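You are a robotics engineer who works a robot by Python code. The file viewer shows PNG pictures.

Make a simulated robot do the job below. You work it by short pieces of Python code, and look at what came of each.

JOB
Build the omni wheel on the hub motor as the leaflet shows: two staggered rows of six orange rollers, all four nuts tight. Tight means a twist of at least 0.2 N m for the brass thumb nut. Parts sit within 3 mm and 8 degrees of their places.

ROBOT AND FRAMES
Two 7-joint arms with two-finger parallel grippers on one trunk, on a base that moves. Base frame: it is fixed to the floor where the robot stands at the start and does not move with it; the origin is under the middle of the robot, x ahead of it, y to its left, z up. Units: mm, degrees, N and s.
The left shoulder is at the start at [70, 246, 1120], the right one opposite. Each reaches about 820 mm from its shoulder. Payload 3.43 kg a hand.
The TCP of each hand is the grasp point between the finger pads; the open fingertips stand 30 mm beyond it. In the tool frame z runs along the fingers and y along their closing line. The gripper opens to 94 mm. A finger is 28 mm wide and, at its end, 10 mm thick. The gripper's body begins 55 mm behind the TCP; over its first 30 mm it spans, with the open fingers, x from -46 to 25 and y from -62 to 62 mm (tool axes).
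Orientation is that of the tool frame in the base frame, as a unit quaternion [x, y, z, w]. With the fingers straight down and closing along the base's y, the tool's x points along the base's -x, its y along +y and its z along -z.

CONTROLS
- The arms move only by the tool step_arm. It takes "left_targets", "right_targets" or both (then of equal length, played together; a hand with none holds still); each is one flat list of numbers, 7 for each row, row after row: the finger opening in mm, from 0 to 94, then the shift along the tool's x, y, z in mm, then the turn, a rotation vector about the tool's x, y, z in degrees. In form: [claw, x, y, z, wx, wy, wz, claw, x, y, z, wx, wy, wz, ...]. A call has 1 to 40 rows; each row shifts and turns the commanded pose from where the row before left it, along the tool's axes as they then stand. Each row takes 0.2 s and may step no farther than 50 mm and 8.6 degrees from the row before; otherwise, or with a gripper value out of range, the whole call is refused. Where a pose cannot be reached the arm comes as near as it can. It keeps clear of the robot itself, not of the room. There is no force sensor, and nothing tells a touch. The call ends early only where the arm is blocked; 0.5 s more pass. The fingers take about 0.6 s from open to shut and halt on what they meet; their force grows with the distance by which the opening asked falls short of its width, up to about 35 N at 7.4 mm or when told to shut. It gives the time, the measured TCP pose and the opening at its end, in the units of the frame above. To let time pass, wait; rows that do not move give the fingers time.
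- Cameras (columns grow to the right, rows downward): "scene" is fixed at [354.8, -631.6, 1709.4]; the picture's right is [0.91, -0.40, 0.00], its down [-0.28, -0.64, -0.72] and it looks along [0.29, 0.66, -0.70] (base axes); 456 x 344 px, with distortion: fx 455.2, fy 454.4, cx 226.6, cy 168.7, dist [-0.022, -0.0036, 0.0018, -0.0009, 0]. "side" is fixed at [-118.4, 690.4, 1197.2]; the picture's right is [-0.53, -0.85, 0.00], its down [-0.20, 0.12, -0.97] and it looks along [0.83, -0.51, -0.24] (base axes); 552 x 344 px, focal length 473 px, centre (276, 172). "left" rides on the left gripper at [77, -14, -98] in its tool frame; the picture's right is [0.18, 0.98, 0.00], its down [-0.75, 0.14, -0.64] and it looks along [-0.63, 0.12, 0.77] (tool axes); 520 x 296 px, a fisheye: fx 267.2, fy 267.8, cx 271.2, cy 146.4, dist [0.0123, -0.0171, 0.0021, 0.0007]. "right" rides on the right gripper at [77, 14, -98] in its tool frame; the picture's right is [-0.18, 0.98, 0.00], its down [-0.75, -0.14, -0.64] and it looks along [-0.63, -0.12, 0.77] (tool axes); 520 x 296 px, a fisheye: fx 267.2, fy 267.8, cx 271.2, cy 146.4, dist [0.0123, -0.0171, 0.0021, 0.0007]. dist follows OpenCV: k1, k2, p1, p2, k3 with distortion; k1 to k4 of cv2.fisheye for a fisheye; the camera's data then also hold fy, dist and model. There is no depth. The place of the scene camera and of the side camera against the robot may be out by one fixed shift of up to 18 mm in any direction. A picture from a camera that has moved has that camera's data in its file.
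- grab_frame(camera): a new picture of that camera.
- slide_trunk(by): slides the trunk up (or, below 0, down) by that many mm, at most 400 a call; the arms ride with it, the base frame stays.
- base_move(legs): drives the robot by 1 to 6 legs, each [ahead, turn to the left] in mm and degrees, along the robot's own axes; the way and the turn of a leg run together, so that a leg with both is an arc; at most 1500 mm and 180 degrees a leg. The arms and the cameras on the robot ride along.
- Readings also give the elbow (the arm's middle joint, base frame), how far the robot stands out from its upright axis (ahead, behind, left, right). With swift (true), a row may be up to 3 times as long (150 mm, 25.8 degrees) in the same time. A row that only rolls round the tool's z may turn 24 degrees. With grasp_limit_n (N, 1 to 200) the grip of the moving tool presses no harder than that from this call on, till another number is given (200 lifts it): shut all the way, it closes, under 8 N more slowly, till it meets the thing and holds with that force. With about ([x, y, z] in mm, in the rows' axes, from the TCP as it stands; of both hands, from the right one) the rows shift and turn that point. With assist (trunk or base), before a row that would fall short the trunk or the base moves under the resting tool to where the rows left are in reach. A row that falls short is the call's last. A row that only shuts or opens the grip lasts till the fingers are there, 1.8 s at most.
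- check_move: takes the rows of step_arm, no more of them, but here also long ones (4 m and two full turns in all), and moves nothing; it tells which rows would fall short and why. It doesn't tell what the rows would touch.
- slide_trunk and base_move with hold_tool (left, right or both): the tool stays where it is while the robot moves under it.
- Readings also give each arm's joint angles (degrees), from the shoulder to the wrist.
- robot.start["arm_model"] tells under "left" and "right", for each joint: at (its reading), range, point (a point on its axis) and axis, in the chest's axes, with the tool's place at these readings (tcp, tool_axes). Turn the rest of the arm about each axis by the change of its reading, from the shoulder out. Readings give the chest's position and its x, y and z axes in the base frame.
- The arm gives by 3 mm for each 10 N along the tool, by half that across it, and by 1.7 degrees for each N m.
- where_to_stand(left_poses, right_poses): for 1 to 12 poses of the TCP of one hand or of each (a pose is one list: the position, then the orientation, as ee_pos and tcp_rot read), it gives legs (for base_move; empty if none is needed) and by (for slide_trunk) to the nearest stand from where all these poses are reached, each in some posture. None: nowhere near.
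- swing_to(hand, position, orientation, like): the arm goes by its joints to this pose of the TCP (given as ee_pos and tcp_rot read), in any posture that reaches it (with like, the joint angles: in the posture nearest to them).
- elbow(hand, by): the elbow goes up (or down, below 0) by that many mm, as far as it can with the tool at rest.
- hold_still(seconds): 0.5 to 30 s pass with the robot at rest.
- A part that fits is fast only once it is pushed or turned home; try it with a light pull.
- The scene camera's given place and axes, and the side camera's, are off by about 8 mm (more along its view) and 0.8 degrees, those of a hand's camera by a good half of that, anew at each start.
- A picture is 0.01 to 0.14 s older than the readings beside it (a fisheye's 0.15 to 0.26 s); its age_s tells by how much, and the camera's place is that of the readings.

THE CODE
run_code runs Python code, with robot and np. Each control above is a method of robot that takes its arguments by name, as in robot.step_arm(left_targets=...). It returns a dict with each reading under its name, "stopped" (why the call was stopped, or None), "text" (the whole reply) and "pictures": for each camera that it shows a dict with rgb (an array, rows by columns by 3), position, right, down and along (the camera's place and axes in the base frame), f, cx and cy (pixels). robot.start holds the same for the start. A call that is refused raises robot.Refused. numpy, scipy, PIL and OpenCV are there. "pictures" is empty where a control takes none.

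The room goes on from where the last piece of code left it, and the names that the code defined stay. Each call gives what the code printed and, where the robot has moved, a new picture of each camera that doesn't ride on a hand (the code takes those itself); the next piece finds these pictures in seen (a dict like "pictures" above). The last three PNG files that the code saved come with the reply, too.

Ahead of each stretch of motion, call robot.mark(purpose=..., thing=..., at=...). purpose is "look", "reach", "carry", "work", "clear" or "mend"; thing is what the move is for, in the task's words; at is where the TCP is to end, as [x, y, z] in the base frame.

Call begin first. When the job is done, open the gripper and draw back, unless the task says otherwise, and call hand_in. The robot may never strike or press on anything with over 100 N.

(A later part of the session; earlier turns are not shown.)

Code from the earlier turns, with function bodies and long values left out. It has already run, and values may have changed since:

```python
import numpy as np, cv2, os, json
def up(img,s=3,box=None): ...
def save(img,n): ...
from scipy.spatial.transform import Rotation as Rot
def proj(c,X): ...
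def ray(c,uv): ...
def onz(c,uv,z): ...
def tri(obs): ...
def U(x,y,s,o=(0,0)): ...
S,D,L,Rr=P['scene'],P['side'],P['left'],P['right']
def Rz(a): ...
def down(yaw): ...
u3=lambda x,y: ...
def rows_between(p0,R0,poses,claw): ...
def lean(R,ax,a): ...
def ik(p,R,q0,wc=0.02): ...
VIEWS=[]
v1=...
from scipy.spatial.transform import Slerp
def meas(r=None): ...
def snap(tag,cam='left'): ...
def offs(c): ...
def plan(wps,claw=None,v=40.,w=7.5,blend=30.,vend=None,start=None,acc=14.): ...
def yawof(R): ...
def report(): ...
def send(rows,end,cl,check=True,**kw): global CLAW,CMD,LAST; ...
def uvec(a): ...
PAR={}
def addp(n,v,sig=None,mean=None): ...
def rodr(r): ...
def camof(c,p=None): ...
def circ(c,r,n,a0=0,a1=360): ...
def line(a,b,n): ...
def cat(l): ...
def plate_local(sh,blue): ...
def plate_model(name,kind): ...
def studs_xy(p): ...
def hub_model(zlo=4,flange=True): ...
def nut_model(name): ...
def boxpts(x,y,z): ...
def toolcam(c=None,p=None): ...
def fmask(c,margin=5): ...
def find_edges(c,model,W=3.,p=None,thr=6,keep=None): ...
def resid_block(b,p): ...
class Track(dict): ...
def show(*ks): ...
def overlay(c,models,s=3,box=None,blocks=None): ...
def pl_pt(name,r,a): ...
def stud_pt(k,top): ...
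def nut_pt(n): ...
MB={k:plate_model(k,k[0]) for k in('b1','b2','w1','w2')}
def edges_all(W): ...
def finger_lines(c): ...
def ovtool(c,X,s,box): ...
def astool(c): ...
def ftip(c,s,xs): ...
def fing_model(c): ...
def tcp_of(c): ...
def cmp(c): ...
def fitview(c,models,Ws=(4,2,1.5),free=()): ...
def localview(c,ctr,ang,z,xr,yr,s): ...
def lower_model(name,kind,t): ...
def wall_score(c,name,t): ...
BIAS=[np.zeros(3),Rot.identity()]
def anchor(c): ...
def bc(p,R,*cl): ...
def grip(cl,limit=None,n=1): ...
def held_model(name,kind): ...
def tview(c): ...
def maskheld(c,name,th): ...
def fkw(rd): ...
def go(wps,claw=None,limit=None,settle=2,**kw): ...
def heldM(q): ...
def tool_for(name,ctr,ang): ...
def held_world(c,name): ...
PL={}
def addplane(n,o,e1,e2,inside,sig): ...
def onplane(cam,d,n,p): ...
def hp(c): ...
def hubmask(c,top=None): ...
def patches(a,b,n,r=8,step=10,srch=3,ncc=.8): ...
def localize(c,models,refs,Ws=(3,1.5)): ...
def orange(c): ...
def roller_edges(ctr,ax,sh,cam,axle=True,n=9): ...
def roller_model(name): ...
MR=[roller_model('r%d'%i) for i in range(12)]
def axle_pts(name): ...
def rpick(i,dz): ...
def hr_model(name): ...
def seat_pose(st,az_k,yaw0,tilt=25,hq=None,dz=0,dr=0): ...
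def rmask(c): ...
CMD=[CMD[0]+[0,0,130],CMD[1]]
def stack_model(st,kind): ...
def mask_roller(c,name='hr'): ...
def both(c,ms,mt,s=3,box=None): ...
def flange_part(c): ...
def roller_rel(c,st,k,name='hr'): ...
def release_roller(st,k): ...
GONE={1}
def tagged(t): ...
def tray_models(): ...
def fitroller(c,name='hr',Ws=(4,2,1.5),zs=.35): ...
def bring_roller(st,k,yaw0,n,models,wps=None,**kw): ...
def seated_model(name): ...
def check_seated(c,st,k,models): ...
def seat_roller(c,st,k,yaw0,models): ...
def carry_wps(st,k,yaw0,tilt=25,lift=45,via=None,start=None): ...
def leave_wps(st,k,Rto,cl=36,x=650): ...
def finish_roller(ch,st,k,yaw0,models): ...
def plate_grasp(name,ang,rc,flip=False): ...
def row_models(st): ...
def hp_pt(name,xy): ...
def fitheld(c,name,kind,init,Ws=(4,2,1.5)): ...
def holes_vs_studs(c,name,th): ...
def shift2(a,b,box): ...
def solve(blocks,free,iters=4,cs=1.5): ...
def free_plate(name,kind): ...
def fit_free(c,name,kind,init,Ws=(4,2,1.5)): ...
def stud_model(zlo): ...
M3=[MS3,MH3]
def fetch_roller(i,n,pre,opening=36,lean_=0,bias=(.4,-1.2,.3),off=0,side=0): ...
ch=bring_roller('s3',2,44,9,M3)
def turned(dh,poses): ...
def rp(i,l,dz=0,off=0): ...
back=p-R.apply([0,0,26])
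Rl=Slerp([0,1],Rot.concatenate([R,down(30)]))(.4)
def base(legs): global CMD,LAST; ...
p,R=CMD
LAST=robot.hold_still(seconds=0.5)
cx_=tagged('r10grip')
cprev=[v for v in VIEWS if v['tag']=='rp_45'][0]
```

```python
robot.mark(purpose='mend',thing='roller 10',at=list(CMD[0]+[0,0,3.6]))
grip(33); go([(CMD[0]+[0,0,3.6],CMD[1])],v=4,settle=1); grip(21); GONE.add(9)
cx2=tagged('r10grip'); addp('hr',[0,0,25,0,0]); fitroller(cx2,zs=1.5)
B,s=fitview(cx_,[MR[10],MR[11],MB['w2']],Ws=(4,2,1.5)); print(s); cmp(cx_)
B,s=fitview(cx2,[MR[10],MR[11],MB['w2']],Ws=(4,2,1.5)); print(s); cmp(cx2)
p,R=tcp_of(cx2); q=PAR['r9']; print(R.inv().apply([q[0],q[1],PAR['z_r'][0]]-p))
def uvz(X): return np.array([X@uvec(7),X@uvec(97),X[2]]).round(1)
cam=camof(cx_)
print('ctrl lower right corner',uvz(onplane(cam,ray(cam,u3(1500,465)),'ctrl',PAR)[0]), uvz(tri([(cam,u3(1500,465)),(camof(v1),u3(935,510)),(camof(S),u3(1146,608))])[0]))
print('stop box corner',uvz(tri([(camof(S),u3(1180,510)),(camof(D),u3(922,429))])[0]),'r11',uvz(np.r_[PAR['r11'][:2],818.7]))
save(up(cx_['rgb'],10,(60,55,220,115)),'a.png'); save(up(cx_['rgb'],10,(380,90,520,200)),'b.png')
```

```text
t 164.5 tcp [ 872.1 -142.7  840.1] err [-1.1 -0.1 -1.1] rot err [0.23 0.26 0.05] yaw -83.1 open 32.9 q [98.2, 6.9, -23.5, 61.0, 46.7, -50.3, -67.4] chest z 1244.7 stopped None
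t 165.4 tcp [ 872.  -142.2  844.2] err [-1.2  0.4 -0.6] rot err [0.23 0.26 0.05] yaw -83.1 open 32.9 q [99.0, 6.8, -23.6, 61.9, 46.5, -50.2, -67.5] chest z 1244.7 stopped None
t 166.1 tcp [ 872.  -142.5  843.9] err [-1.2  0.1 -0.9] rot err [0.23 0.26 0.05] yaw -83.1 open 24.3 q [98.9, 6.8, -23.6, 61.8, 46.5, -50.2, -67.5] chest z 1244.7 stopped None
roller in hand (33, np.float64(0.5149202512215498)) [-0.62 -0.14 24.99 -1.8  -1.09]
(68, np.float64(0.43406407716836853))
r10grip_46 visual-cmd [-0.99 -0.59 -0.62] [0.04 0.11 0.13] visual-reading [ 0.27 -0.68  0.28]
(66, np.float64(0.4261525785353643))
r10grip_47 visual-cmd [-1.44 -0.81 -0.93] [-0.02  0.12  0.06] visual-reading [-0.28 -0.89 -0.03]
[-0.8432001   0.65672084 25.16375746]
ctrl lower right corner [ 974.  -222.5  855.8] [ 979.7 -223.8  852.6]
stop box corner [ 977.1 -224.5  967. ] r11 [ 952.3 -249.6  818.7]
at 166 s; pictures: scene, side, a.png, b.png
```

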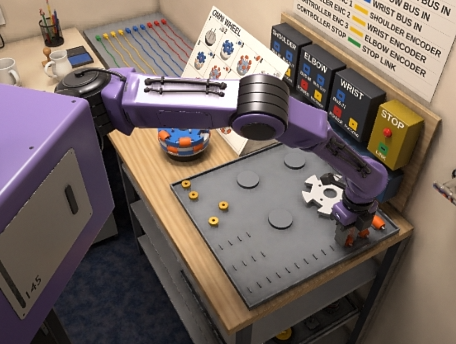

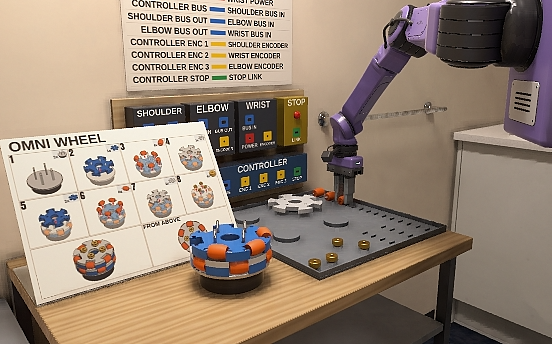

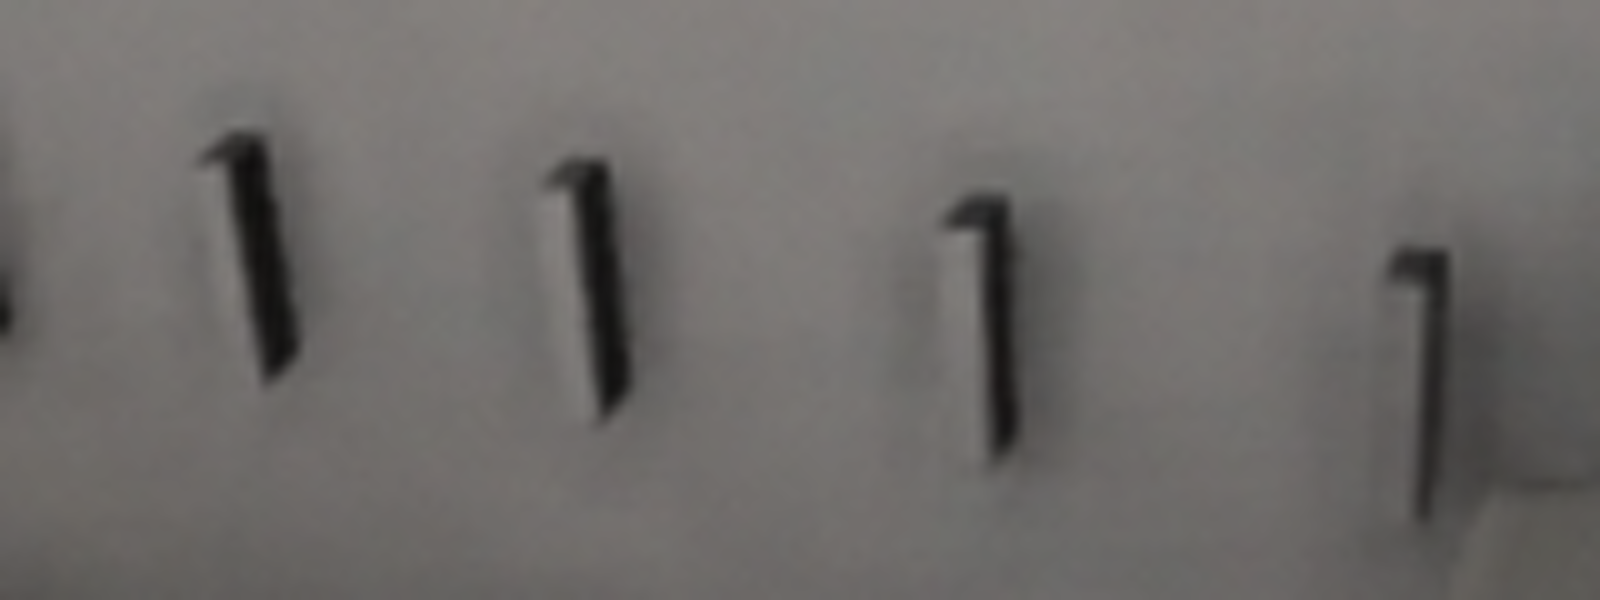

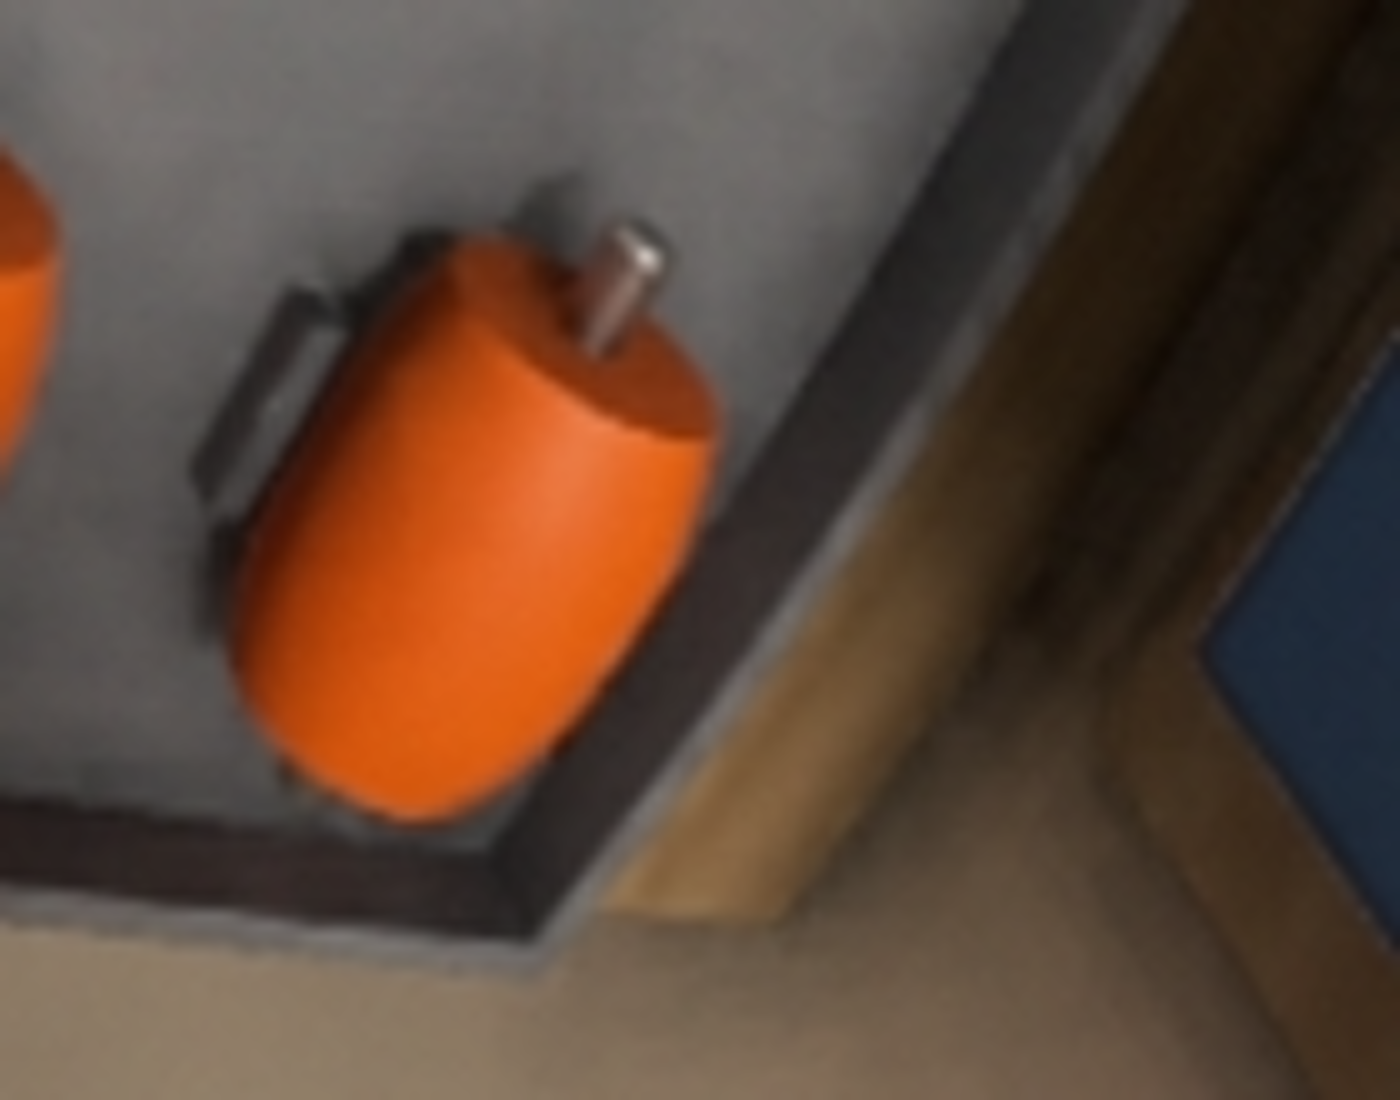

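```python
print('tray inner corner floor',uvz(onz(cam,U(490,850,10,(380,90)),805.8)[0]))
for z in(812,815,818): print('top',uvz(onz(cam,U(530,935,10,(380,90)),z)[0]))
addp('hr',[-.7,0,25.1,0,0])
def bring_roller(st,k,yaw0,n,models,wps=None,bias=(0,-.8,.3),**kw):
    robot.mark(purpose='carry',thing='roller %d'%n,at=list(seat_pose(st,k,yaw0)[0]))
    BIAS[0]=np.array(bias); BIAS[1]=Rot.identity()
    go(wps() if wps else carry_wps(st,k,yaw0,**kw),v=45,vend=5,blend=20,acc=12)
    c=tagged('rh'); fitroller(c); mask_roller(c); B,s=fitview(c,models,Ws=(5,3,1.5)); print(s); cmp(c); roller_rel(c,st,k)
    save(both(c,models,[hr_model('hr')]),'a.png'); return c
ch=bring_roller('s3',1,-15,10,M3,bias=(-1,-.5,-.5),via=(690,190))
```

```text
tray inner corner floor [ 987.6 -287.8  805.8]
top [ 991.3 -290.9  812. ]
top [ 987.6 -288.   815. ]
top [ 983.8 -285.2  818. ]
t 170.6 tcp [641.4 411.1 920.3] err [-0.9  1.9  0.5] rot err [0.19 0.08 0.02] yaw -15.4 open 24.3 q [148.8, 73.4, -85.6, 62.3, 62.0, -88.9, -64.4] chest z 1244.9 stopped None
roller in hand (37, np.float64(0.40547749668858357)) [-0.6  -0.08 24.94 -1.21  1.63]
(119, np.float64(0.6575971939383354))
rh_48 visual-cmd [-1.47  1.45  1.44] [ 0.3   0.08 -0.06] visual-reading [-0.6  -0.43  0.97]
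roller vs seat: radial 4.85 axial 1.15 centre above plate top 13.37; axis radial 1.0 deg, pitch -1.6 deg
at 171 s; pictures: scene, side, a.png
```

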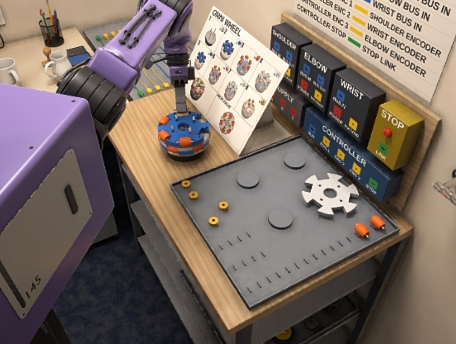

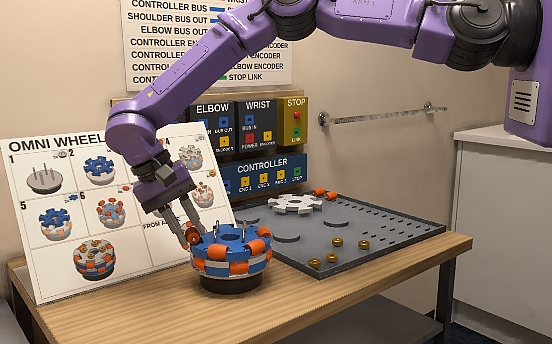

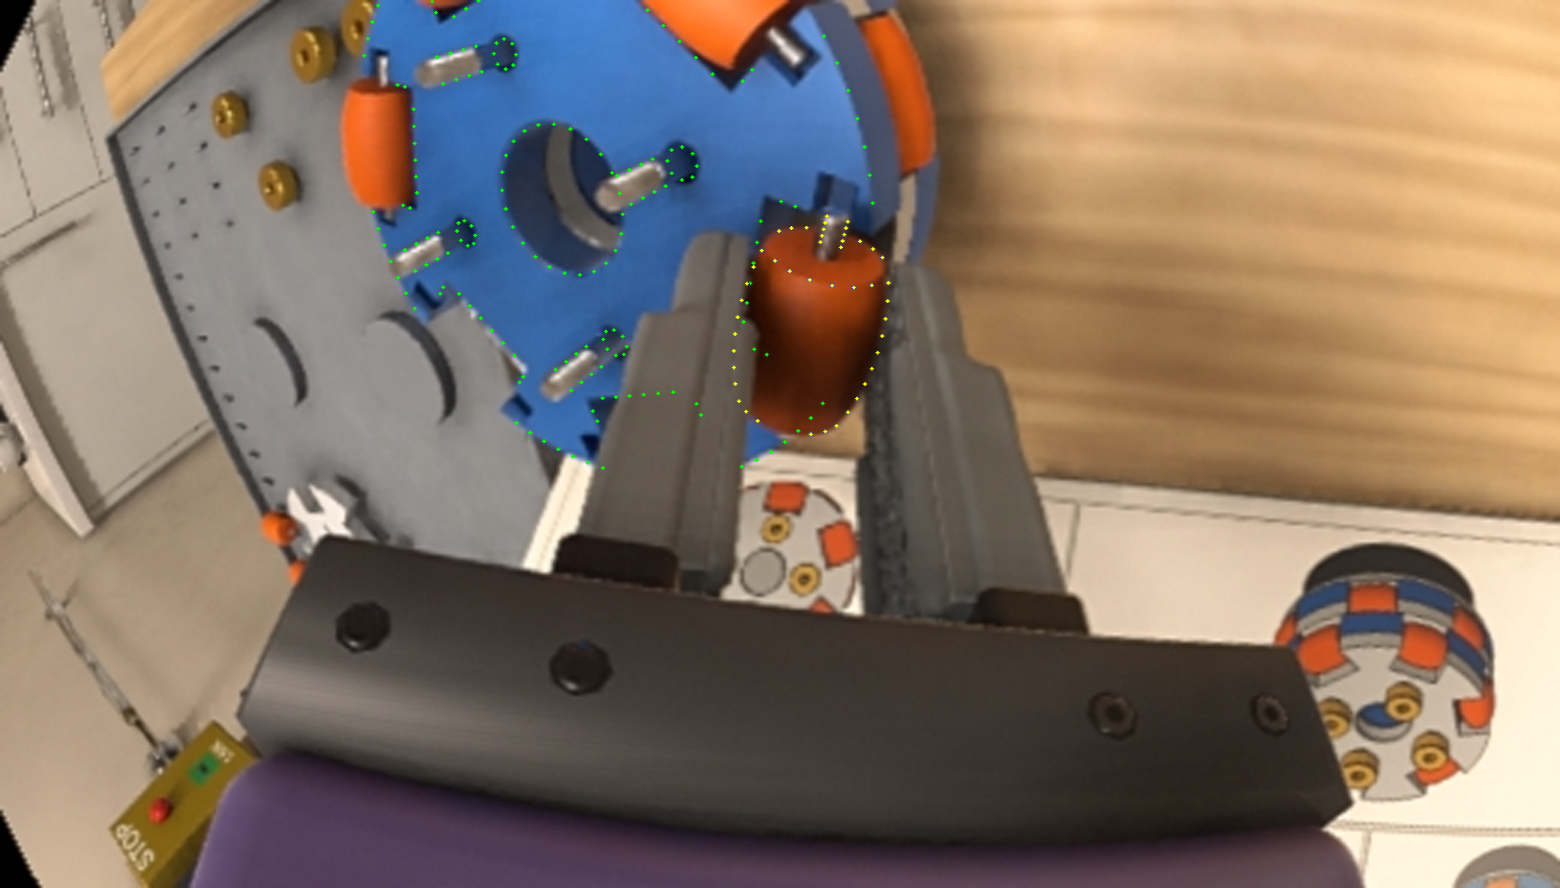

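```python
finish_roller(ch,'s3',1,-15,M3)
GP=np.r_[boxpts([-26,0,26],[-58,-30,0,30,58],[-55,-70,-85]),boxpts([-26,0,26],[-52,0,52],[-95,-112]),boxpts([-46],[-14,14],[-70,-118]),boxpts([58,98],[-32,4],[-78,-122]),
  np.concatenate([circ([0,0,z],r_,12)[0] for z,r_ in[(-120,36),(-150,36),(-190,52),(-230,52)]]),boxpts([-17,17],[-36,36],[5,-50]),boxpts([-14,14],[-29,29],[30])]
def clearance(p,R,extra=None):
    X=p+R.apply(GP if extra is None else np.r_[GP,extra]); L_=PL['leaf']; l=X-L_['o']; a,b,n=l@L_['e1'],l@L_['e2'],l@L_['n']-PAR['pl_leaf'][0]
    dl=np.sqrt(np.maximum(np.abs(a)-212,0)**2+np.maximum(b-300,0)**2+n**2).min()
    u,v,z=X@uvec(7),X@uvec(97),X[:,2]; db=np.sqrt(np.maximum(971-u,0)**2+np.maximum(-224-v,0)**2+np.maximum(852-z,0)**2+np.maximum(z-1100,0)**2).min()
    return round(dl,1),round(db,1)
def path_clear(wps,extra=None,**kw):
    rows,_,_=plan(wps,**kw); p,R=kw.get('start') or CMD; out=[]
    for r_ in rows:
        p=p+R.apply(r_[1:4]); R=R*Rot.from_rotvec(r_[4:],degrees=True); out.append(clearance(p,R,extra))
    return np.min(out,0),robot.check_move(left_targets=[float(x) for r_ in rows[:40] for x in r_])['text'][:120]
def fetch_roller(i,n,pre,opening=36,lean_=0,bias=(-1,-.8,-.6),off=0,side=0,d=5,dry=False):
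    pr,Rp=rpick(i,0); C=pr+Rp.apply([0,0,25]); want=np.array([off,0,30.-d])
    Rp=lean(lean(Rp,'x',-lean_),'y',side); pr=C-Rp.apply(want)
    BIAS[0]=np.array(bias); BIAS[1]=Rot.identity()
    wps=pre(Rp)+[bc(pr-Rp.apply([0,0,55]),Rp,opening),bc(pr,Rp,opening)]; cl=path_clear(wps,v=45,vend=4,blend=20,acc=12); print('clearance leaflet, boxes',cl,'tool z in u,v',Rp.apply([0,0,1])@uvec(7),Rp.apply([0,0,1])@uvec(97))
    if dry: return
    assert cl[0].min()>6
    robot.mark(purpose='reach',thing='roller %d'%n,at=list(pr))
    go(wps,v=45,vend=3,blend=20,acc=10,settle=2)
    c=tagged('rp'); mm=fmask(c); X=proj(toolcam(),boxpts([-20+off,20+off],[-14,14],[12,38])).round().astype(np.int32); cv2.fillConvexPoly(mm,cv2.convexHull(X),0); c['mask']=mm|rmask(c)
    B,s=fitview(c,tray_models(),Ws=(4,2,1.5)); print(s); cmp(c)
    p,R=tcp_of(c); q=PAR['r%d'%i]; loc=R.inv().apply([q[0],q[1],PAR['z_r'][0]]-p); print('roller in tool frame',loc.round(2))
    save(overlay(c,tray_models()),'d.png')
    assert abs(loc[1])<2.5 and abs(loc[0]-off)<3 and abs(loc[2]-want[2])<1.8
    grip(21); GONE.add(i); assert 22.5<LAST['left_opening']<27, LAST['left_opening']
    addp('hr',[loc[0],0,loc[2],0,0]); return c
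c=fetch_roller(10,11,lambda R:leave_wps('s3',1,R,x=690),lean_=5)
print(path_clear(carry_wps('s3',0,-75,via=(700,190)),v=45,vend=5,blend=20,acc=12))
```

```text
t 171.9 tcp [640.5 407.2 907.6] err [-1.9  2.9  2.2] rot err [ 0.14  0.3  -0.17] yaw -14.4 open 24.3 q [148.2, 74.6, -83.0, 61.7, 59.4, -87.4, -62.8] chest z 1245.9 stopped None
(121, np.float64(0.596294463280967))
ri_49 visual-cmd [-1.13  0.69  2.99] [ 0.28  0.12 -0.28] visual-reading [ 0.72 -2.24  0.75]
roller vs seat: radial -0.66 axial -0.48 centre above plate top 0.50; axis radial 0.2 deg, pitch 0.0 deg
t 172.9 tcp [642.2 405.  906. ] err [-0.5 -0.7  1.3] rot err [-0.01  0.03  0.13] yaw -14.2 open 31.3 q [148.3, 75.1, -83.1, 61.3, 59.9, -87.5, -62.7] chest z 1245.8 stopped None
seated: radial,axial,z,yaw,pitch [ 0.4  1.   2.4 -0.4  1.5] (26, np.float64(0.43159743454656474))
Traceback (most recent call last):
  File "code64", line 2, in <module>
    finish_roller(ch,'s3',1,-15,M3)
    ~~~~~~~~~~~~~^^^^^^^^^^^^^^^^^^
  File "code41", line 7, in finish_roller
    assert np.abs(o[:3]).max()<2.2 and np.abs(o[3:]).max()<5
           ^^^^^^^^^^^^^^^^^^^^^^^^^^^^^^^^^^^^^^^^^^^^^^^^^
AssertionError
at 173 s; pictures: scene, side, c.png, b.png
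```

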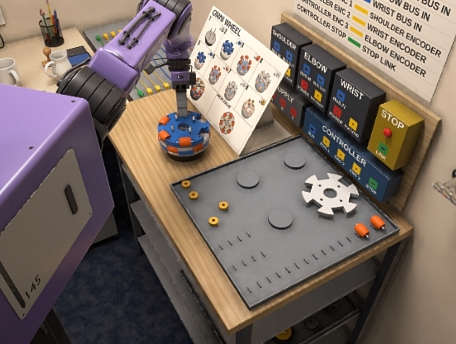

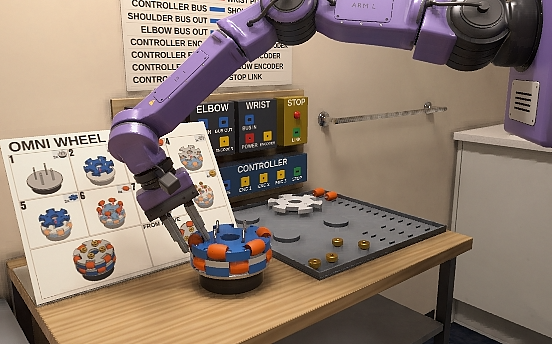

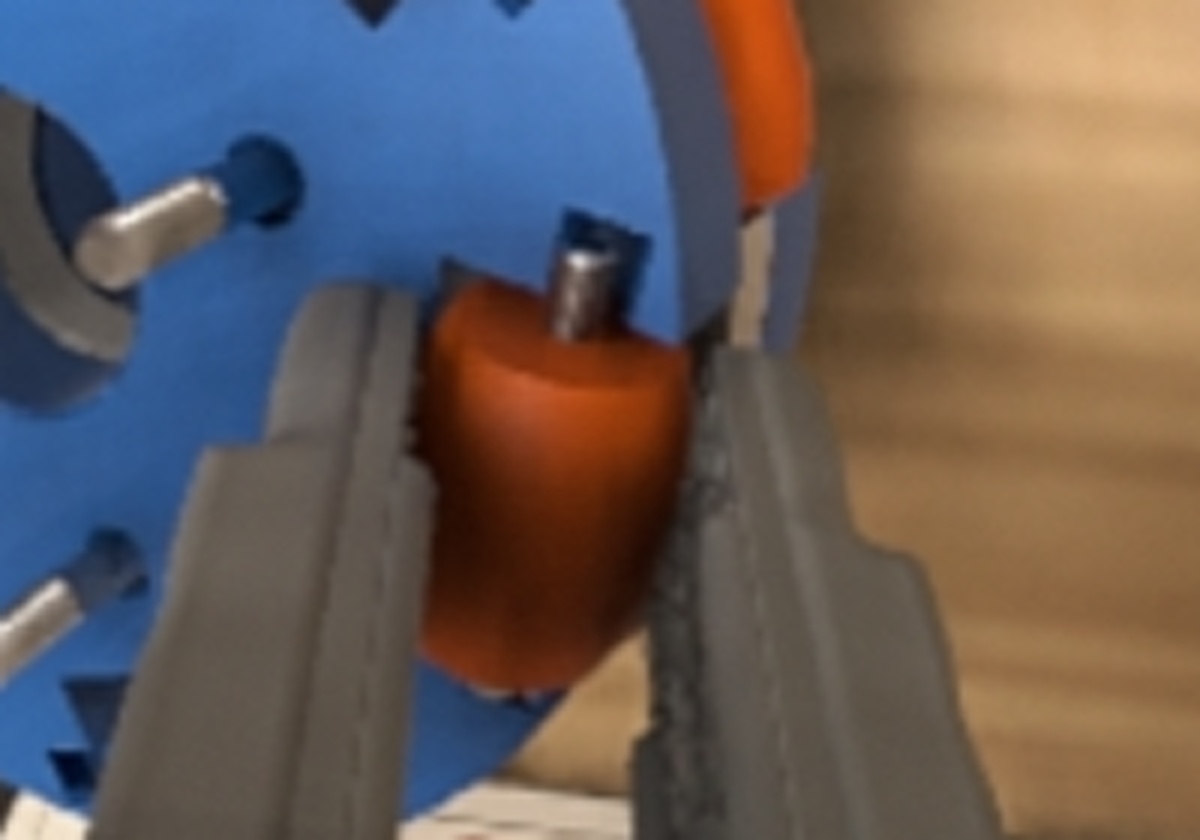

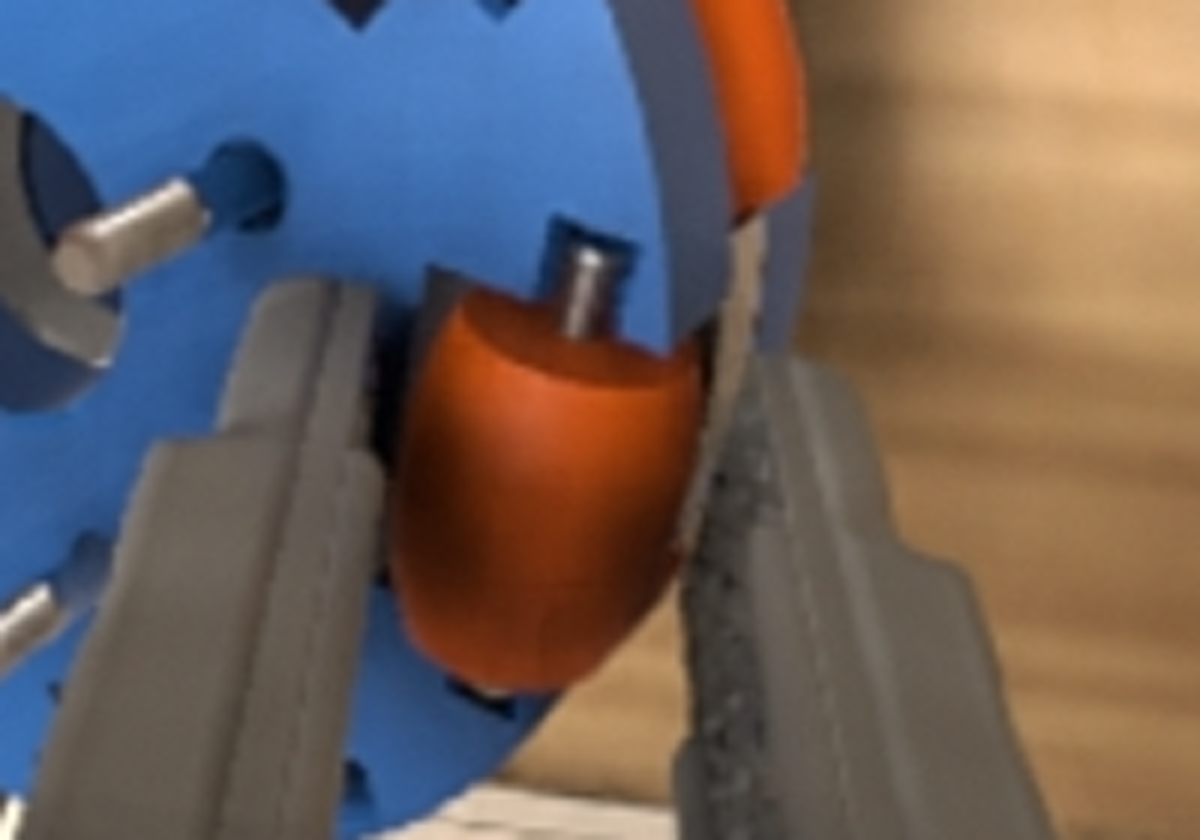

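```python
p,R=CMD
go([(p-R.apply([0,0,26]),R,31)],v=14,vend=5)
cc=tagged('rr'); cc['mask']=fmask(cc); B,s=fitview(cc,M3,Ws=(4,2,1.5))
def check_row(c,st,ks):
    for k in ks:
        s_=PAR[st]; az=s_[2]+60*k; C=np.array([s_[0],s_[1],PAR['z_'+st][0]-2.7])+64*uvec(az); addp('rs',list(C)+[az+90,0],[2,2,2,4,4])
        cam=camof(c); 
        def keep(X,uv):
            l=X-C; d=cam['position']-X; t=np.maximum(0,(PAR['z_'+st][0]-X[:,2])/d[:,2]); Y=l+d*t[:,None]
            return (X[:,2]>PAR['z_'+st][0])|((np.abs(Y@uvec(az+90))<16)&(Y@uvec(az)>-13))
        for W in(3,2,1.5): B=find_edges(c,seated_model('rs'),W,keep=keep); s=solve([B],['rs'],3) if len(B['idx'])>5 else None
        d=PAR['rs'][:3]-C; print(k,'radial,axial,z,yaw,pitch',np.array([d@uvec(az),d@uvec(az+90),d[2],PAR['rs'][3]-az-90,PAR['rs'][4]]).round(1),s)
check_row(cc,'s3',[1,2,4])
save(up(cc['rgb'],8,(190,0,350,140)),'a.png')
```

```text
t 174.0 tcp [646.  416.5 929.7] err [0.1 0.2 1.5] rot err [0.11 0.05 0.24] yaw -14.1 open 31.2 q [148.8, 73.7, -86.0, 59.8, 62.9, -92.1, -60.9] chest z 1245.3 stopped None
1 radial,axial,z,yaw,pitch [ 0.2  0.3  1.8 -0.2  2.1] (25, np.float64(0.28901132218413156))
2 radial,axial,z,yaw,pitch [0. 0. 0. 0. 0.] None
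4 radial,axial,z,yaw,pitch [-1.4 -0.5  1.3  1.8 -1.1] (19, np.float64(0.3380174175597208))
at 174 s; pictures: scene, side, a.png
```

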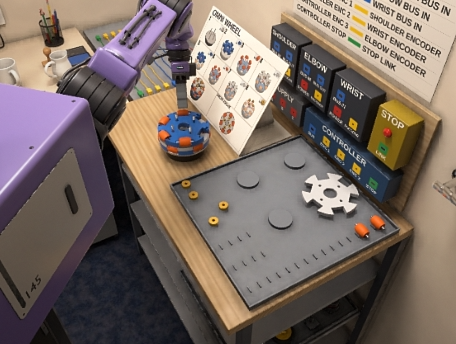

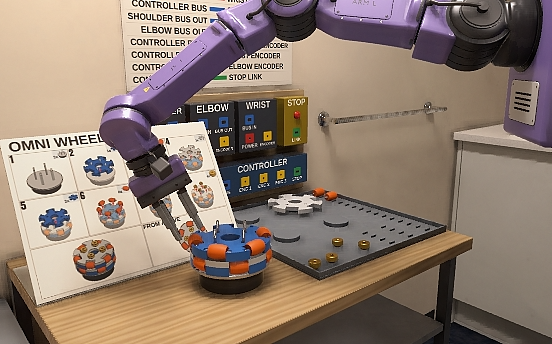

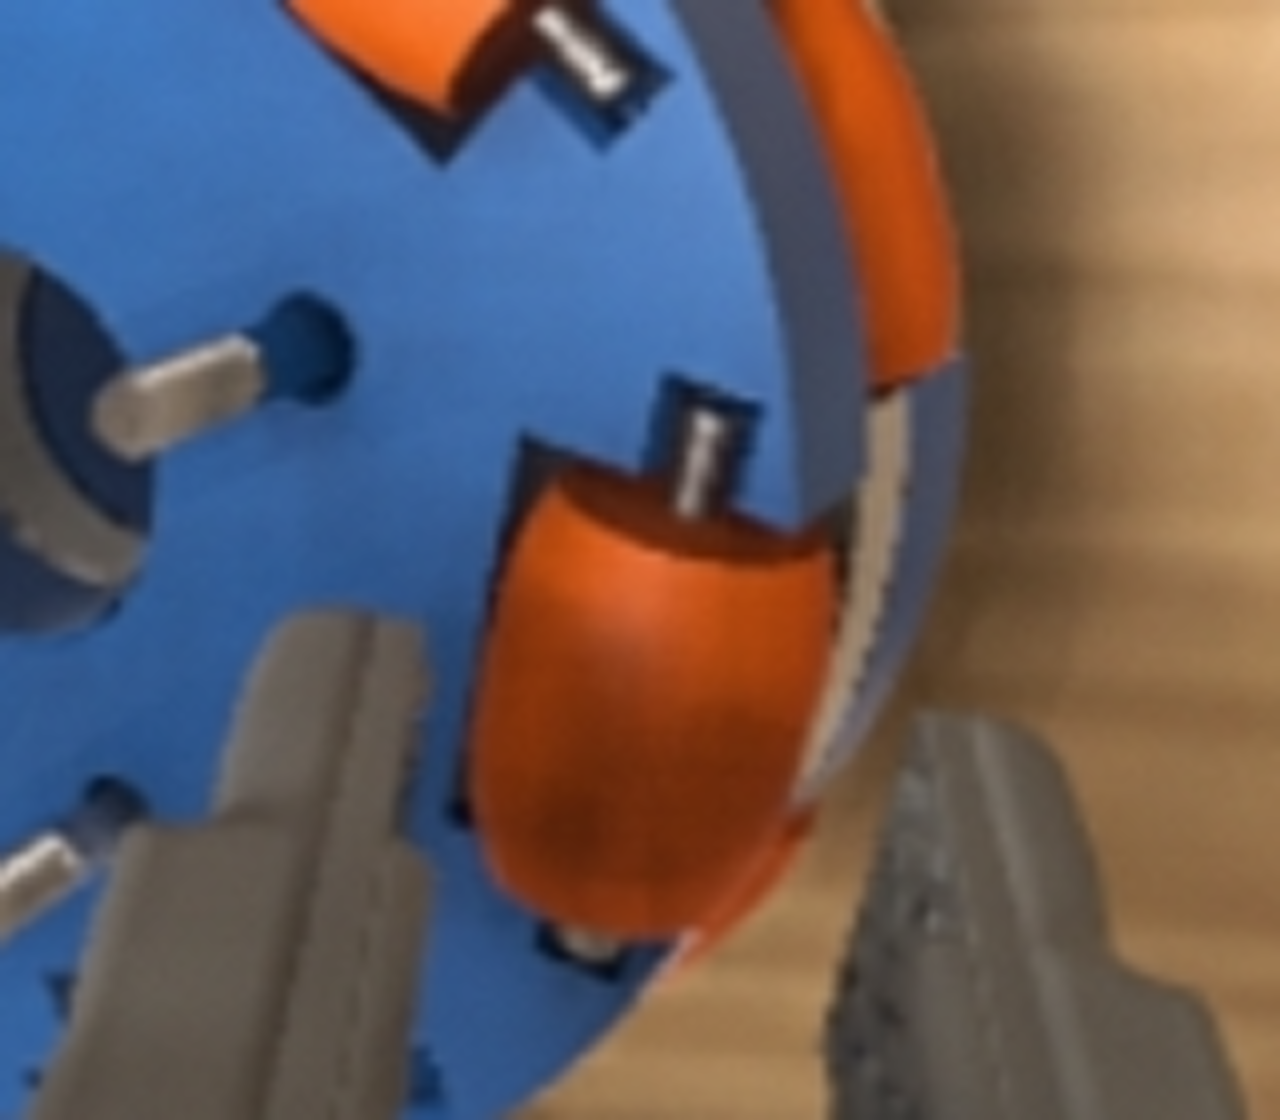

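```python
GP=np.r_[boxpts([-26,0,26],[-58,-30,0,30,58],[-55,-70,-85]),boxpts([-26,0,26],[-52,0,52],[-95,-112]),boxpts([-46],[-14,14],[-70,-118]),boxpts([58,98],[-32,4],[-78,-122]),
  np.concatenate([circ([0,0,z],r_,12)[0] for z,r_ in[(-120,36),(-150,36),(-190,52),(-230,52)]]),boxpts([-17,17],[-36,36],[5,-50]),boxpts([-14,14],[-29,29],[30])]
def clearance(p,R,extra=None):
    X=p+R.apply(GP if extra is None else np.r_[GP,extra]); L_=PL['leaf']; l=X-L_['o']; a,b,n=l@L_['e1'],l@L_['e2'],l@L_['n']-PAR['pl_leaf'][0]
    dl=np.sqrt(np.maximum(np.abs(a)-212,0)**2+np.maximum(b-300,0)**2+n**2).min()
    u,v,z=X@uvec(7),X@uvec(97),X[:,2]; db=np.sqrt(np.maximum(971-u,0)**2+np.maximum(-224-v,0)**2+np.maximum(852-z,0)**2+np.maximum(z-1100,0)**2).min()
    return round(dl,1),round(db,1)
def path_clear(wps,extra=None,**kw):
    rows,_,_=plan(wps,**kw); p,R=kw.get('start') or CMD; out=[]
    for r_ in rows:
        p=p+R.apply(r_[1:4]); R=R*Rot.from_rotvec(r_[4:],degrees=True); out.append(clearance(p,R,extra))
    return np.min(out,0),robot.check_move(left_targets=[float(x) for r_ in rows[:40] for x in r_])['text'][:120]
def fetch_roller(i,n,pre,opening=36,lean_=0,bias=(-1,-.8,-.6),off=0,side=0,d=5,dry=False):
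    pr,Rp=rpick(i,0); C=pr+Rp.apply([0,0,25]); want=np.array([off,0,30.-d])
    Rp=lean(lean(Rp,'x',-lean_),'y',side); pr=C-Rp.apply(want)
    BIAS[0]=np.array(bias); BIAS[1]=Rot.identity()
    wps=pre(Rp)+[bc(pr-Rp.apply([0,0,55]),Rp,opening),bc(pr,Rp,opening)]; cl=path_clear(wps,v=45,vend=4,blend=20,acc=12); print('clearance leaflet, boxes',cl,'tool z in u,v',Rp.apply([0,0,1])@uvec(7),Rp.apply([0,0,1])@uvec(97))
    if dry: return
    assert cl[0].min()>6
    robot.mark(purpose='reach',thing='roller %d'%n,at=list(pr))
    go(wps,v=45,vend=3,blend=20,acc=10,settle=2)
    c=tagged('rp'); mm=fmask(c); X=proj(toolcam(),boxpts([-20+off,20+off],[-14,14],[12,38])).round().astype(np.int32); cv2.fillConvexPoly(mm,cv2.convexHull(X),0); c['mask']=mm|rmask(c)
    B,s=fitview(c,tray_models(),Ws=(4,2,1.5)); print(s); cmp(c)
    p,R=tcp_of(c); q=PAR['r%d'%i]; loc=R.inv().apply([q[0],q[1],PAR['z_r'][0]]-p); print('roller in tool frame',loc.round(2))
    save(overlay(c,tray_models()),'d.png')
    assert abs(loc[1])<2.5 and abs(loc[0]-off)<3 and abs(loc[2]-want[2])<1.8
    grip(21); GONE.add(i); assert 22.5<LAST['left_opening']<27, LAST['left_opening']
    addp('hr',[loc[0],0,loc[2],0,0]); return c
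p,R=CMD
c=fetch_roller(10,11,lambda Rp:[(p+[0,-15,30],R,33),([700,190,958],Slerp([0,1],Rot.concatenate([R,Rp]))(.5),36)],lean_=5,d=4.7)
print(path_clear(carry_wps('s3',0,-75,via=(700,190)),v=45,vend=5,blend=20,acc=12))
```

```text
clearance leaflet, boxes (array([93.8, 19. ]), 'every row is in reach') tool z in u,v 0.08715496797722894 -0.0003674925634236048
t 178.5 tcp [ 921.3 -135.7  845.5] err [-1.3  1.7  1. ] rot err [ 0.17  0.46 -0.02] yaw -83.3 open 35.8 q [92.3, 10.4, -24.9, 47.4, 45.1, -53.0, -63.3] chest z 1244.1 stopped None
(55, np.float64(0.467492897489584))
rp_52 visual-cmd [-0.32 -1.39 -0.87] [0.04 0.23 0.04] visual-reading [ 0.95 -3.07 -1.86]
roller in tool frame [ 0.63 -0.48 24.98]
t 179.3 tcp [ 921.3 -135.8  845.4] err [-1.3  1.6  0.9] rot err [ 0.17  0.46 -0.02] yaw -83.3 open 24.3 q [92.3, 10.4, -24.9, 47.4, 45.1, -52.9, -63.3] chest z 1244.1 stopped None
(array([39.9, 20. ]), 'every row is in reach')
at 179 s; pictures: scene, side, d.png
```

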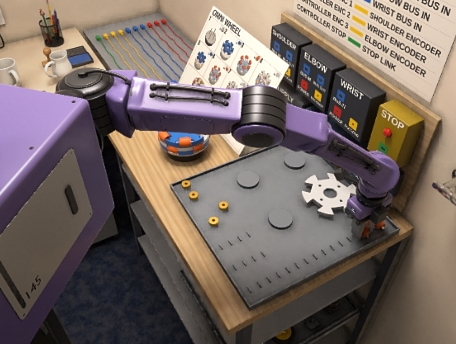

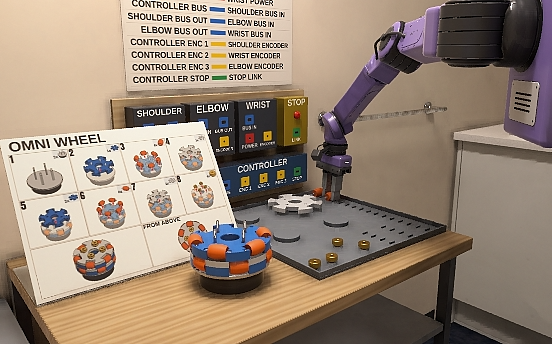

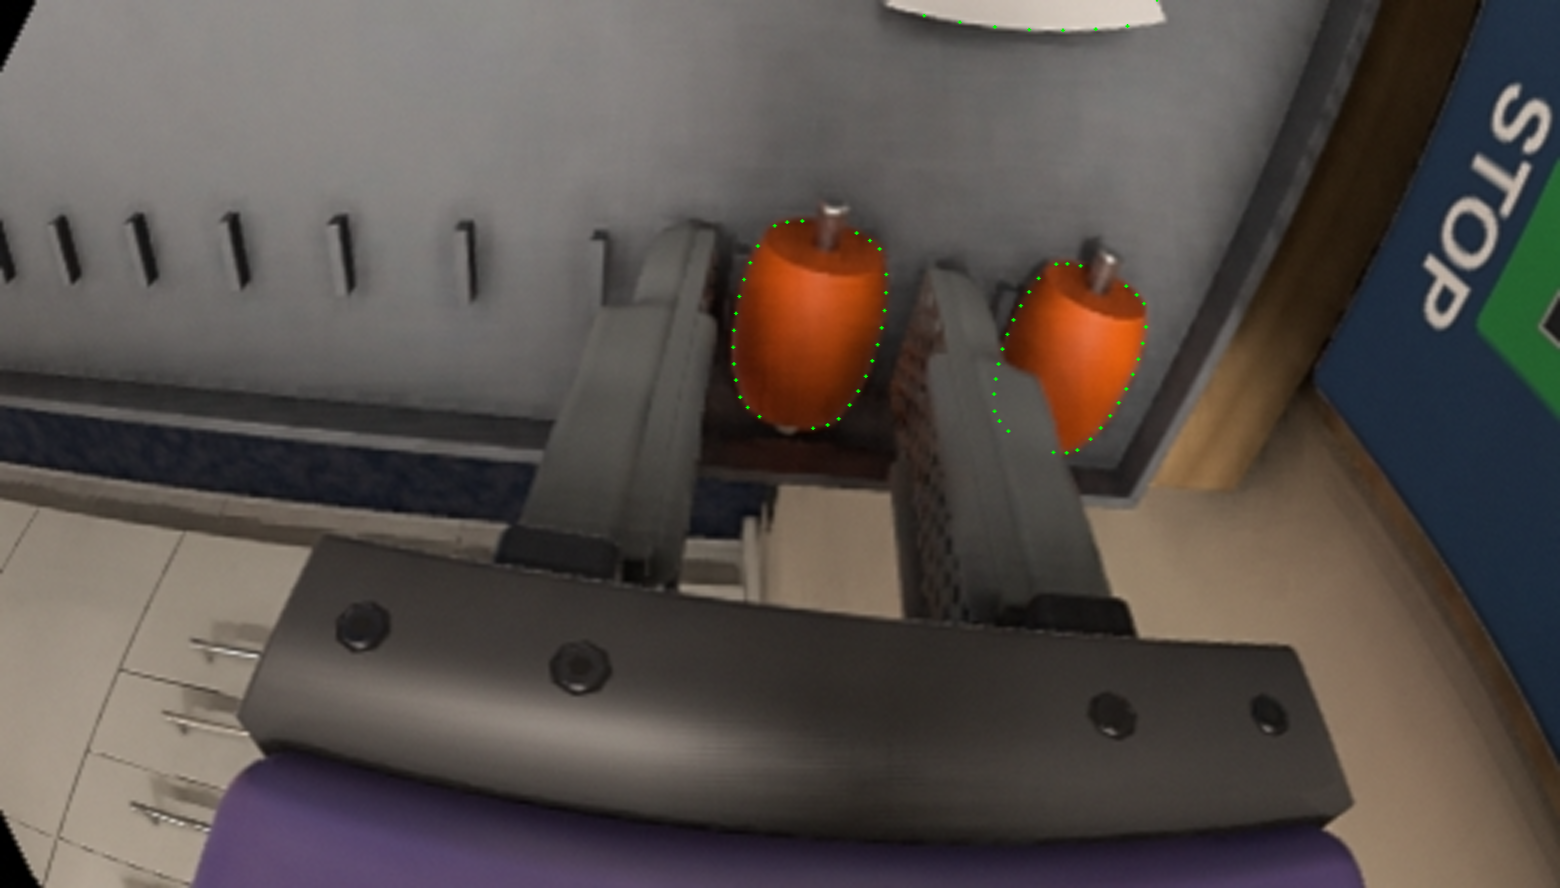

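```python
ch=bring_roller('s3',0,-75,11,M3,bias=(-1,0,0),via=(700,190))
```

```text
t 183.4 tcp [695.9 353.7 917.5] err [-1.6  1.1 -1.7] rot err [0.08 0.03 0.09] yaw -75.3 open 24.2 q [126.7, 59.8, -56.9, 68.2, 36.0, -77.6, -100.9] chest z 1244.1 stopped None
roller in hand (37, np.float64(0.5507838668662545)) [ 0.32  0.06 24.89 -1.27  0.66]
(119, np.float64(0.4813550431867918))
rh_53 visual-cmd [-1.97  0.19 -0.31] [ 0.01 -0.02  0.07] visual-reading [-0.38 -0.92  1.41]
roller vs seat: radial 2.21 axial 0.10 centre above plate top 11.04; axis radial -0.0 deg, pitch -1.4 deg
at 183 s; pictures: scene, side, a.png
```

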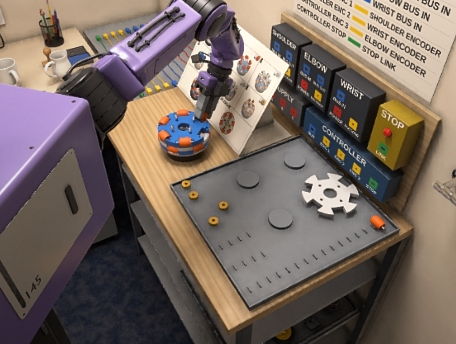

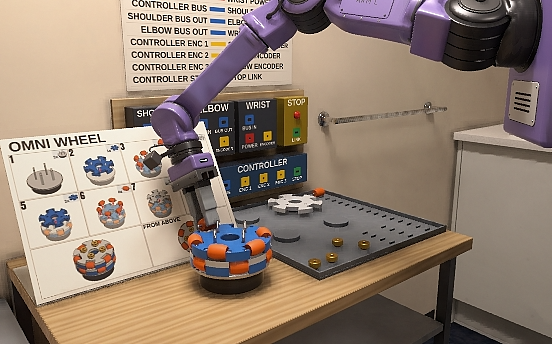

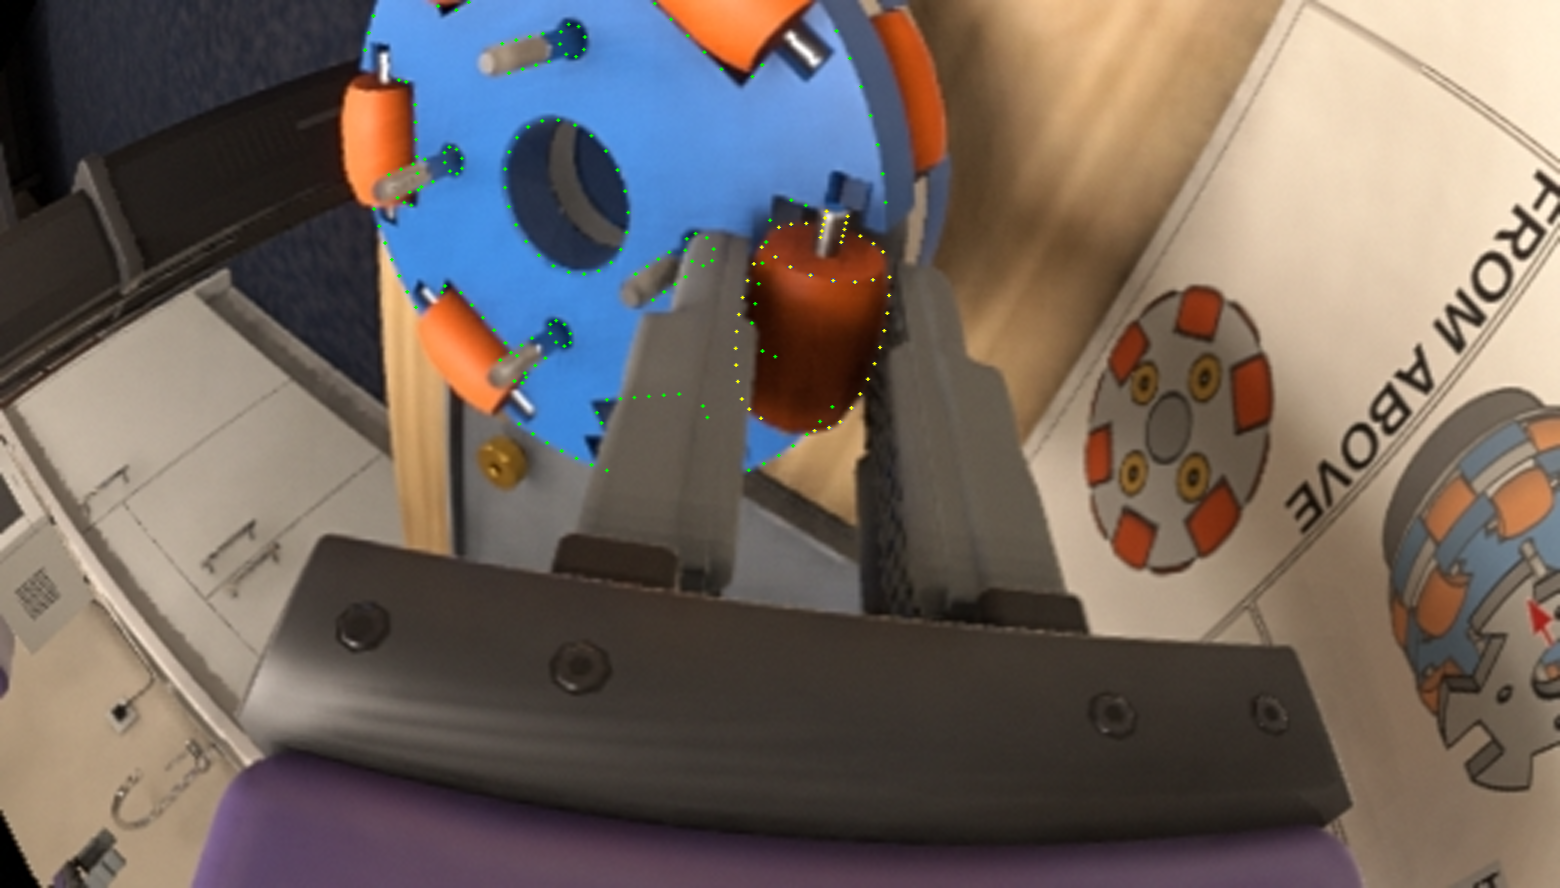

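```python
def finish_roller(ch,st,k,yaw0,models):
    c=seat_roller(ch,st,k,yaw0,models)
    p,R=tcp_of(c); s=PAR[st]; az=s[2]+60*k; C=p+R.apply(PAR['hr'][:3])-[s[0],s[1],PAR['z_'+st][0]]
    assert abs(C@uvec(az)-64)<1.5 and abs(C@uvec(az+90))<1.6 and C[2]<1.4
    release_roller(st,k); o=check_seated(tagged('rr'),st,k,models)
    assert np.abs(o[:2]).max()<2.2 and o[2]<2.6 and np.abs(o[3:]).max()<5
finish_roller(ch,'s3',0,-75,M3)
for l,off,side in[(12,8,0),(15,8,0),(12,7,3),(10,6,5),(15,7,3)]:
    print(l,off,side); fetch_roller(11,12,lambda R:leave_wps('s3',0,R,x=690),lean_=l,off=off,side=side,d=4,dry=True,opening=34)
```

```text
t 184.5 tcp [695.3 351.5 908.3] err [-0.2 -0.1  1.1] rot err [0.03 0.07 0.04] yaw -75.0 open 24.2 q [124.9, 60.6, -54.7, 67.7, 34.8, -76.1, -100.3] chest z 1244.1 stopped None
(118, np.float64(0.49364080790512505))
ri_54 visual-cmd [-0.99  0.16  1.75] [-0.12 -0.06  0.22] visual-reading [-0.81  0.27  0.6 ]
roller vs seat: radial 0.95 axial -0.36 centre above plate top 1.04; axis radial -0.1 deg, pitch -0.1 deg
t 185.6 tcp [696.1 353.5 906.3] err [-0.8  1.5 -0.2] rot err [-0.12  0.05  0.07] yaw -75.1 open 31.1 q [124.5, 60.9, -54.2, 67.2, 34.6, -76.3, -100.1] chest z 1244.1 stopped None
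seated: radial,axial,z,yaw,pitch [1.  0.2 0.7 0.1 1.2] (28, np.float64(0.3551072642748869))
12 8 0
clearance leaflet, boxes (array([34.8,  4.1]), 'every row is in reach') tool z in u,v 0.20791169081734281 -4.161824713705243e-07
15 8 0
clearance leaflet, boxes (array([34.8,  5.2]), 'every row is in reach') tool z in u,v 0.2588190451020022 -5.180851033309324e-07
12 7 3
clearance leaflet, boxes (array([34.7,  1.9]), 'every row is in reach') tool z in u,v 0.20762685983326312 0.05233554063073126
10 6 5
clearance leaflet, boxes (array([34.7,  0. ]), 'left hand would fall short: row 19 (row 19: the arm is stretched; short by 12.0 mm and 0.0 degrees; the last pose is in ') tool z in u,v 0.17298756838675733 0.08715539647392472
15 7 3
clearance leaflet, boxes (array([34.7,  9.1]), 'every row is in reach') tool z in u,v 0.25846444735813884 0.05233543886775329
at 186 s; pictures: scene, side, c.png, b.png
```

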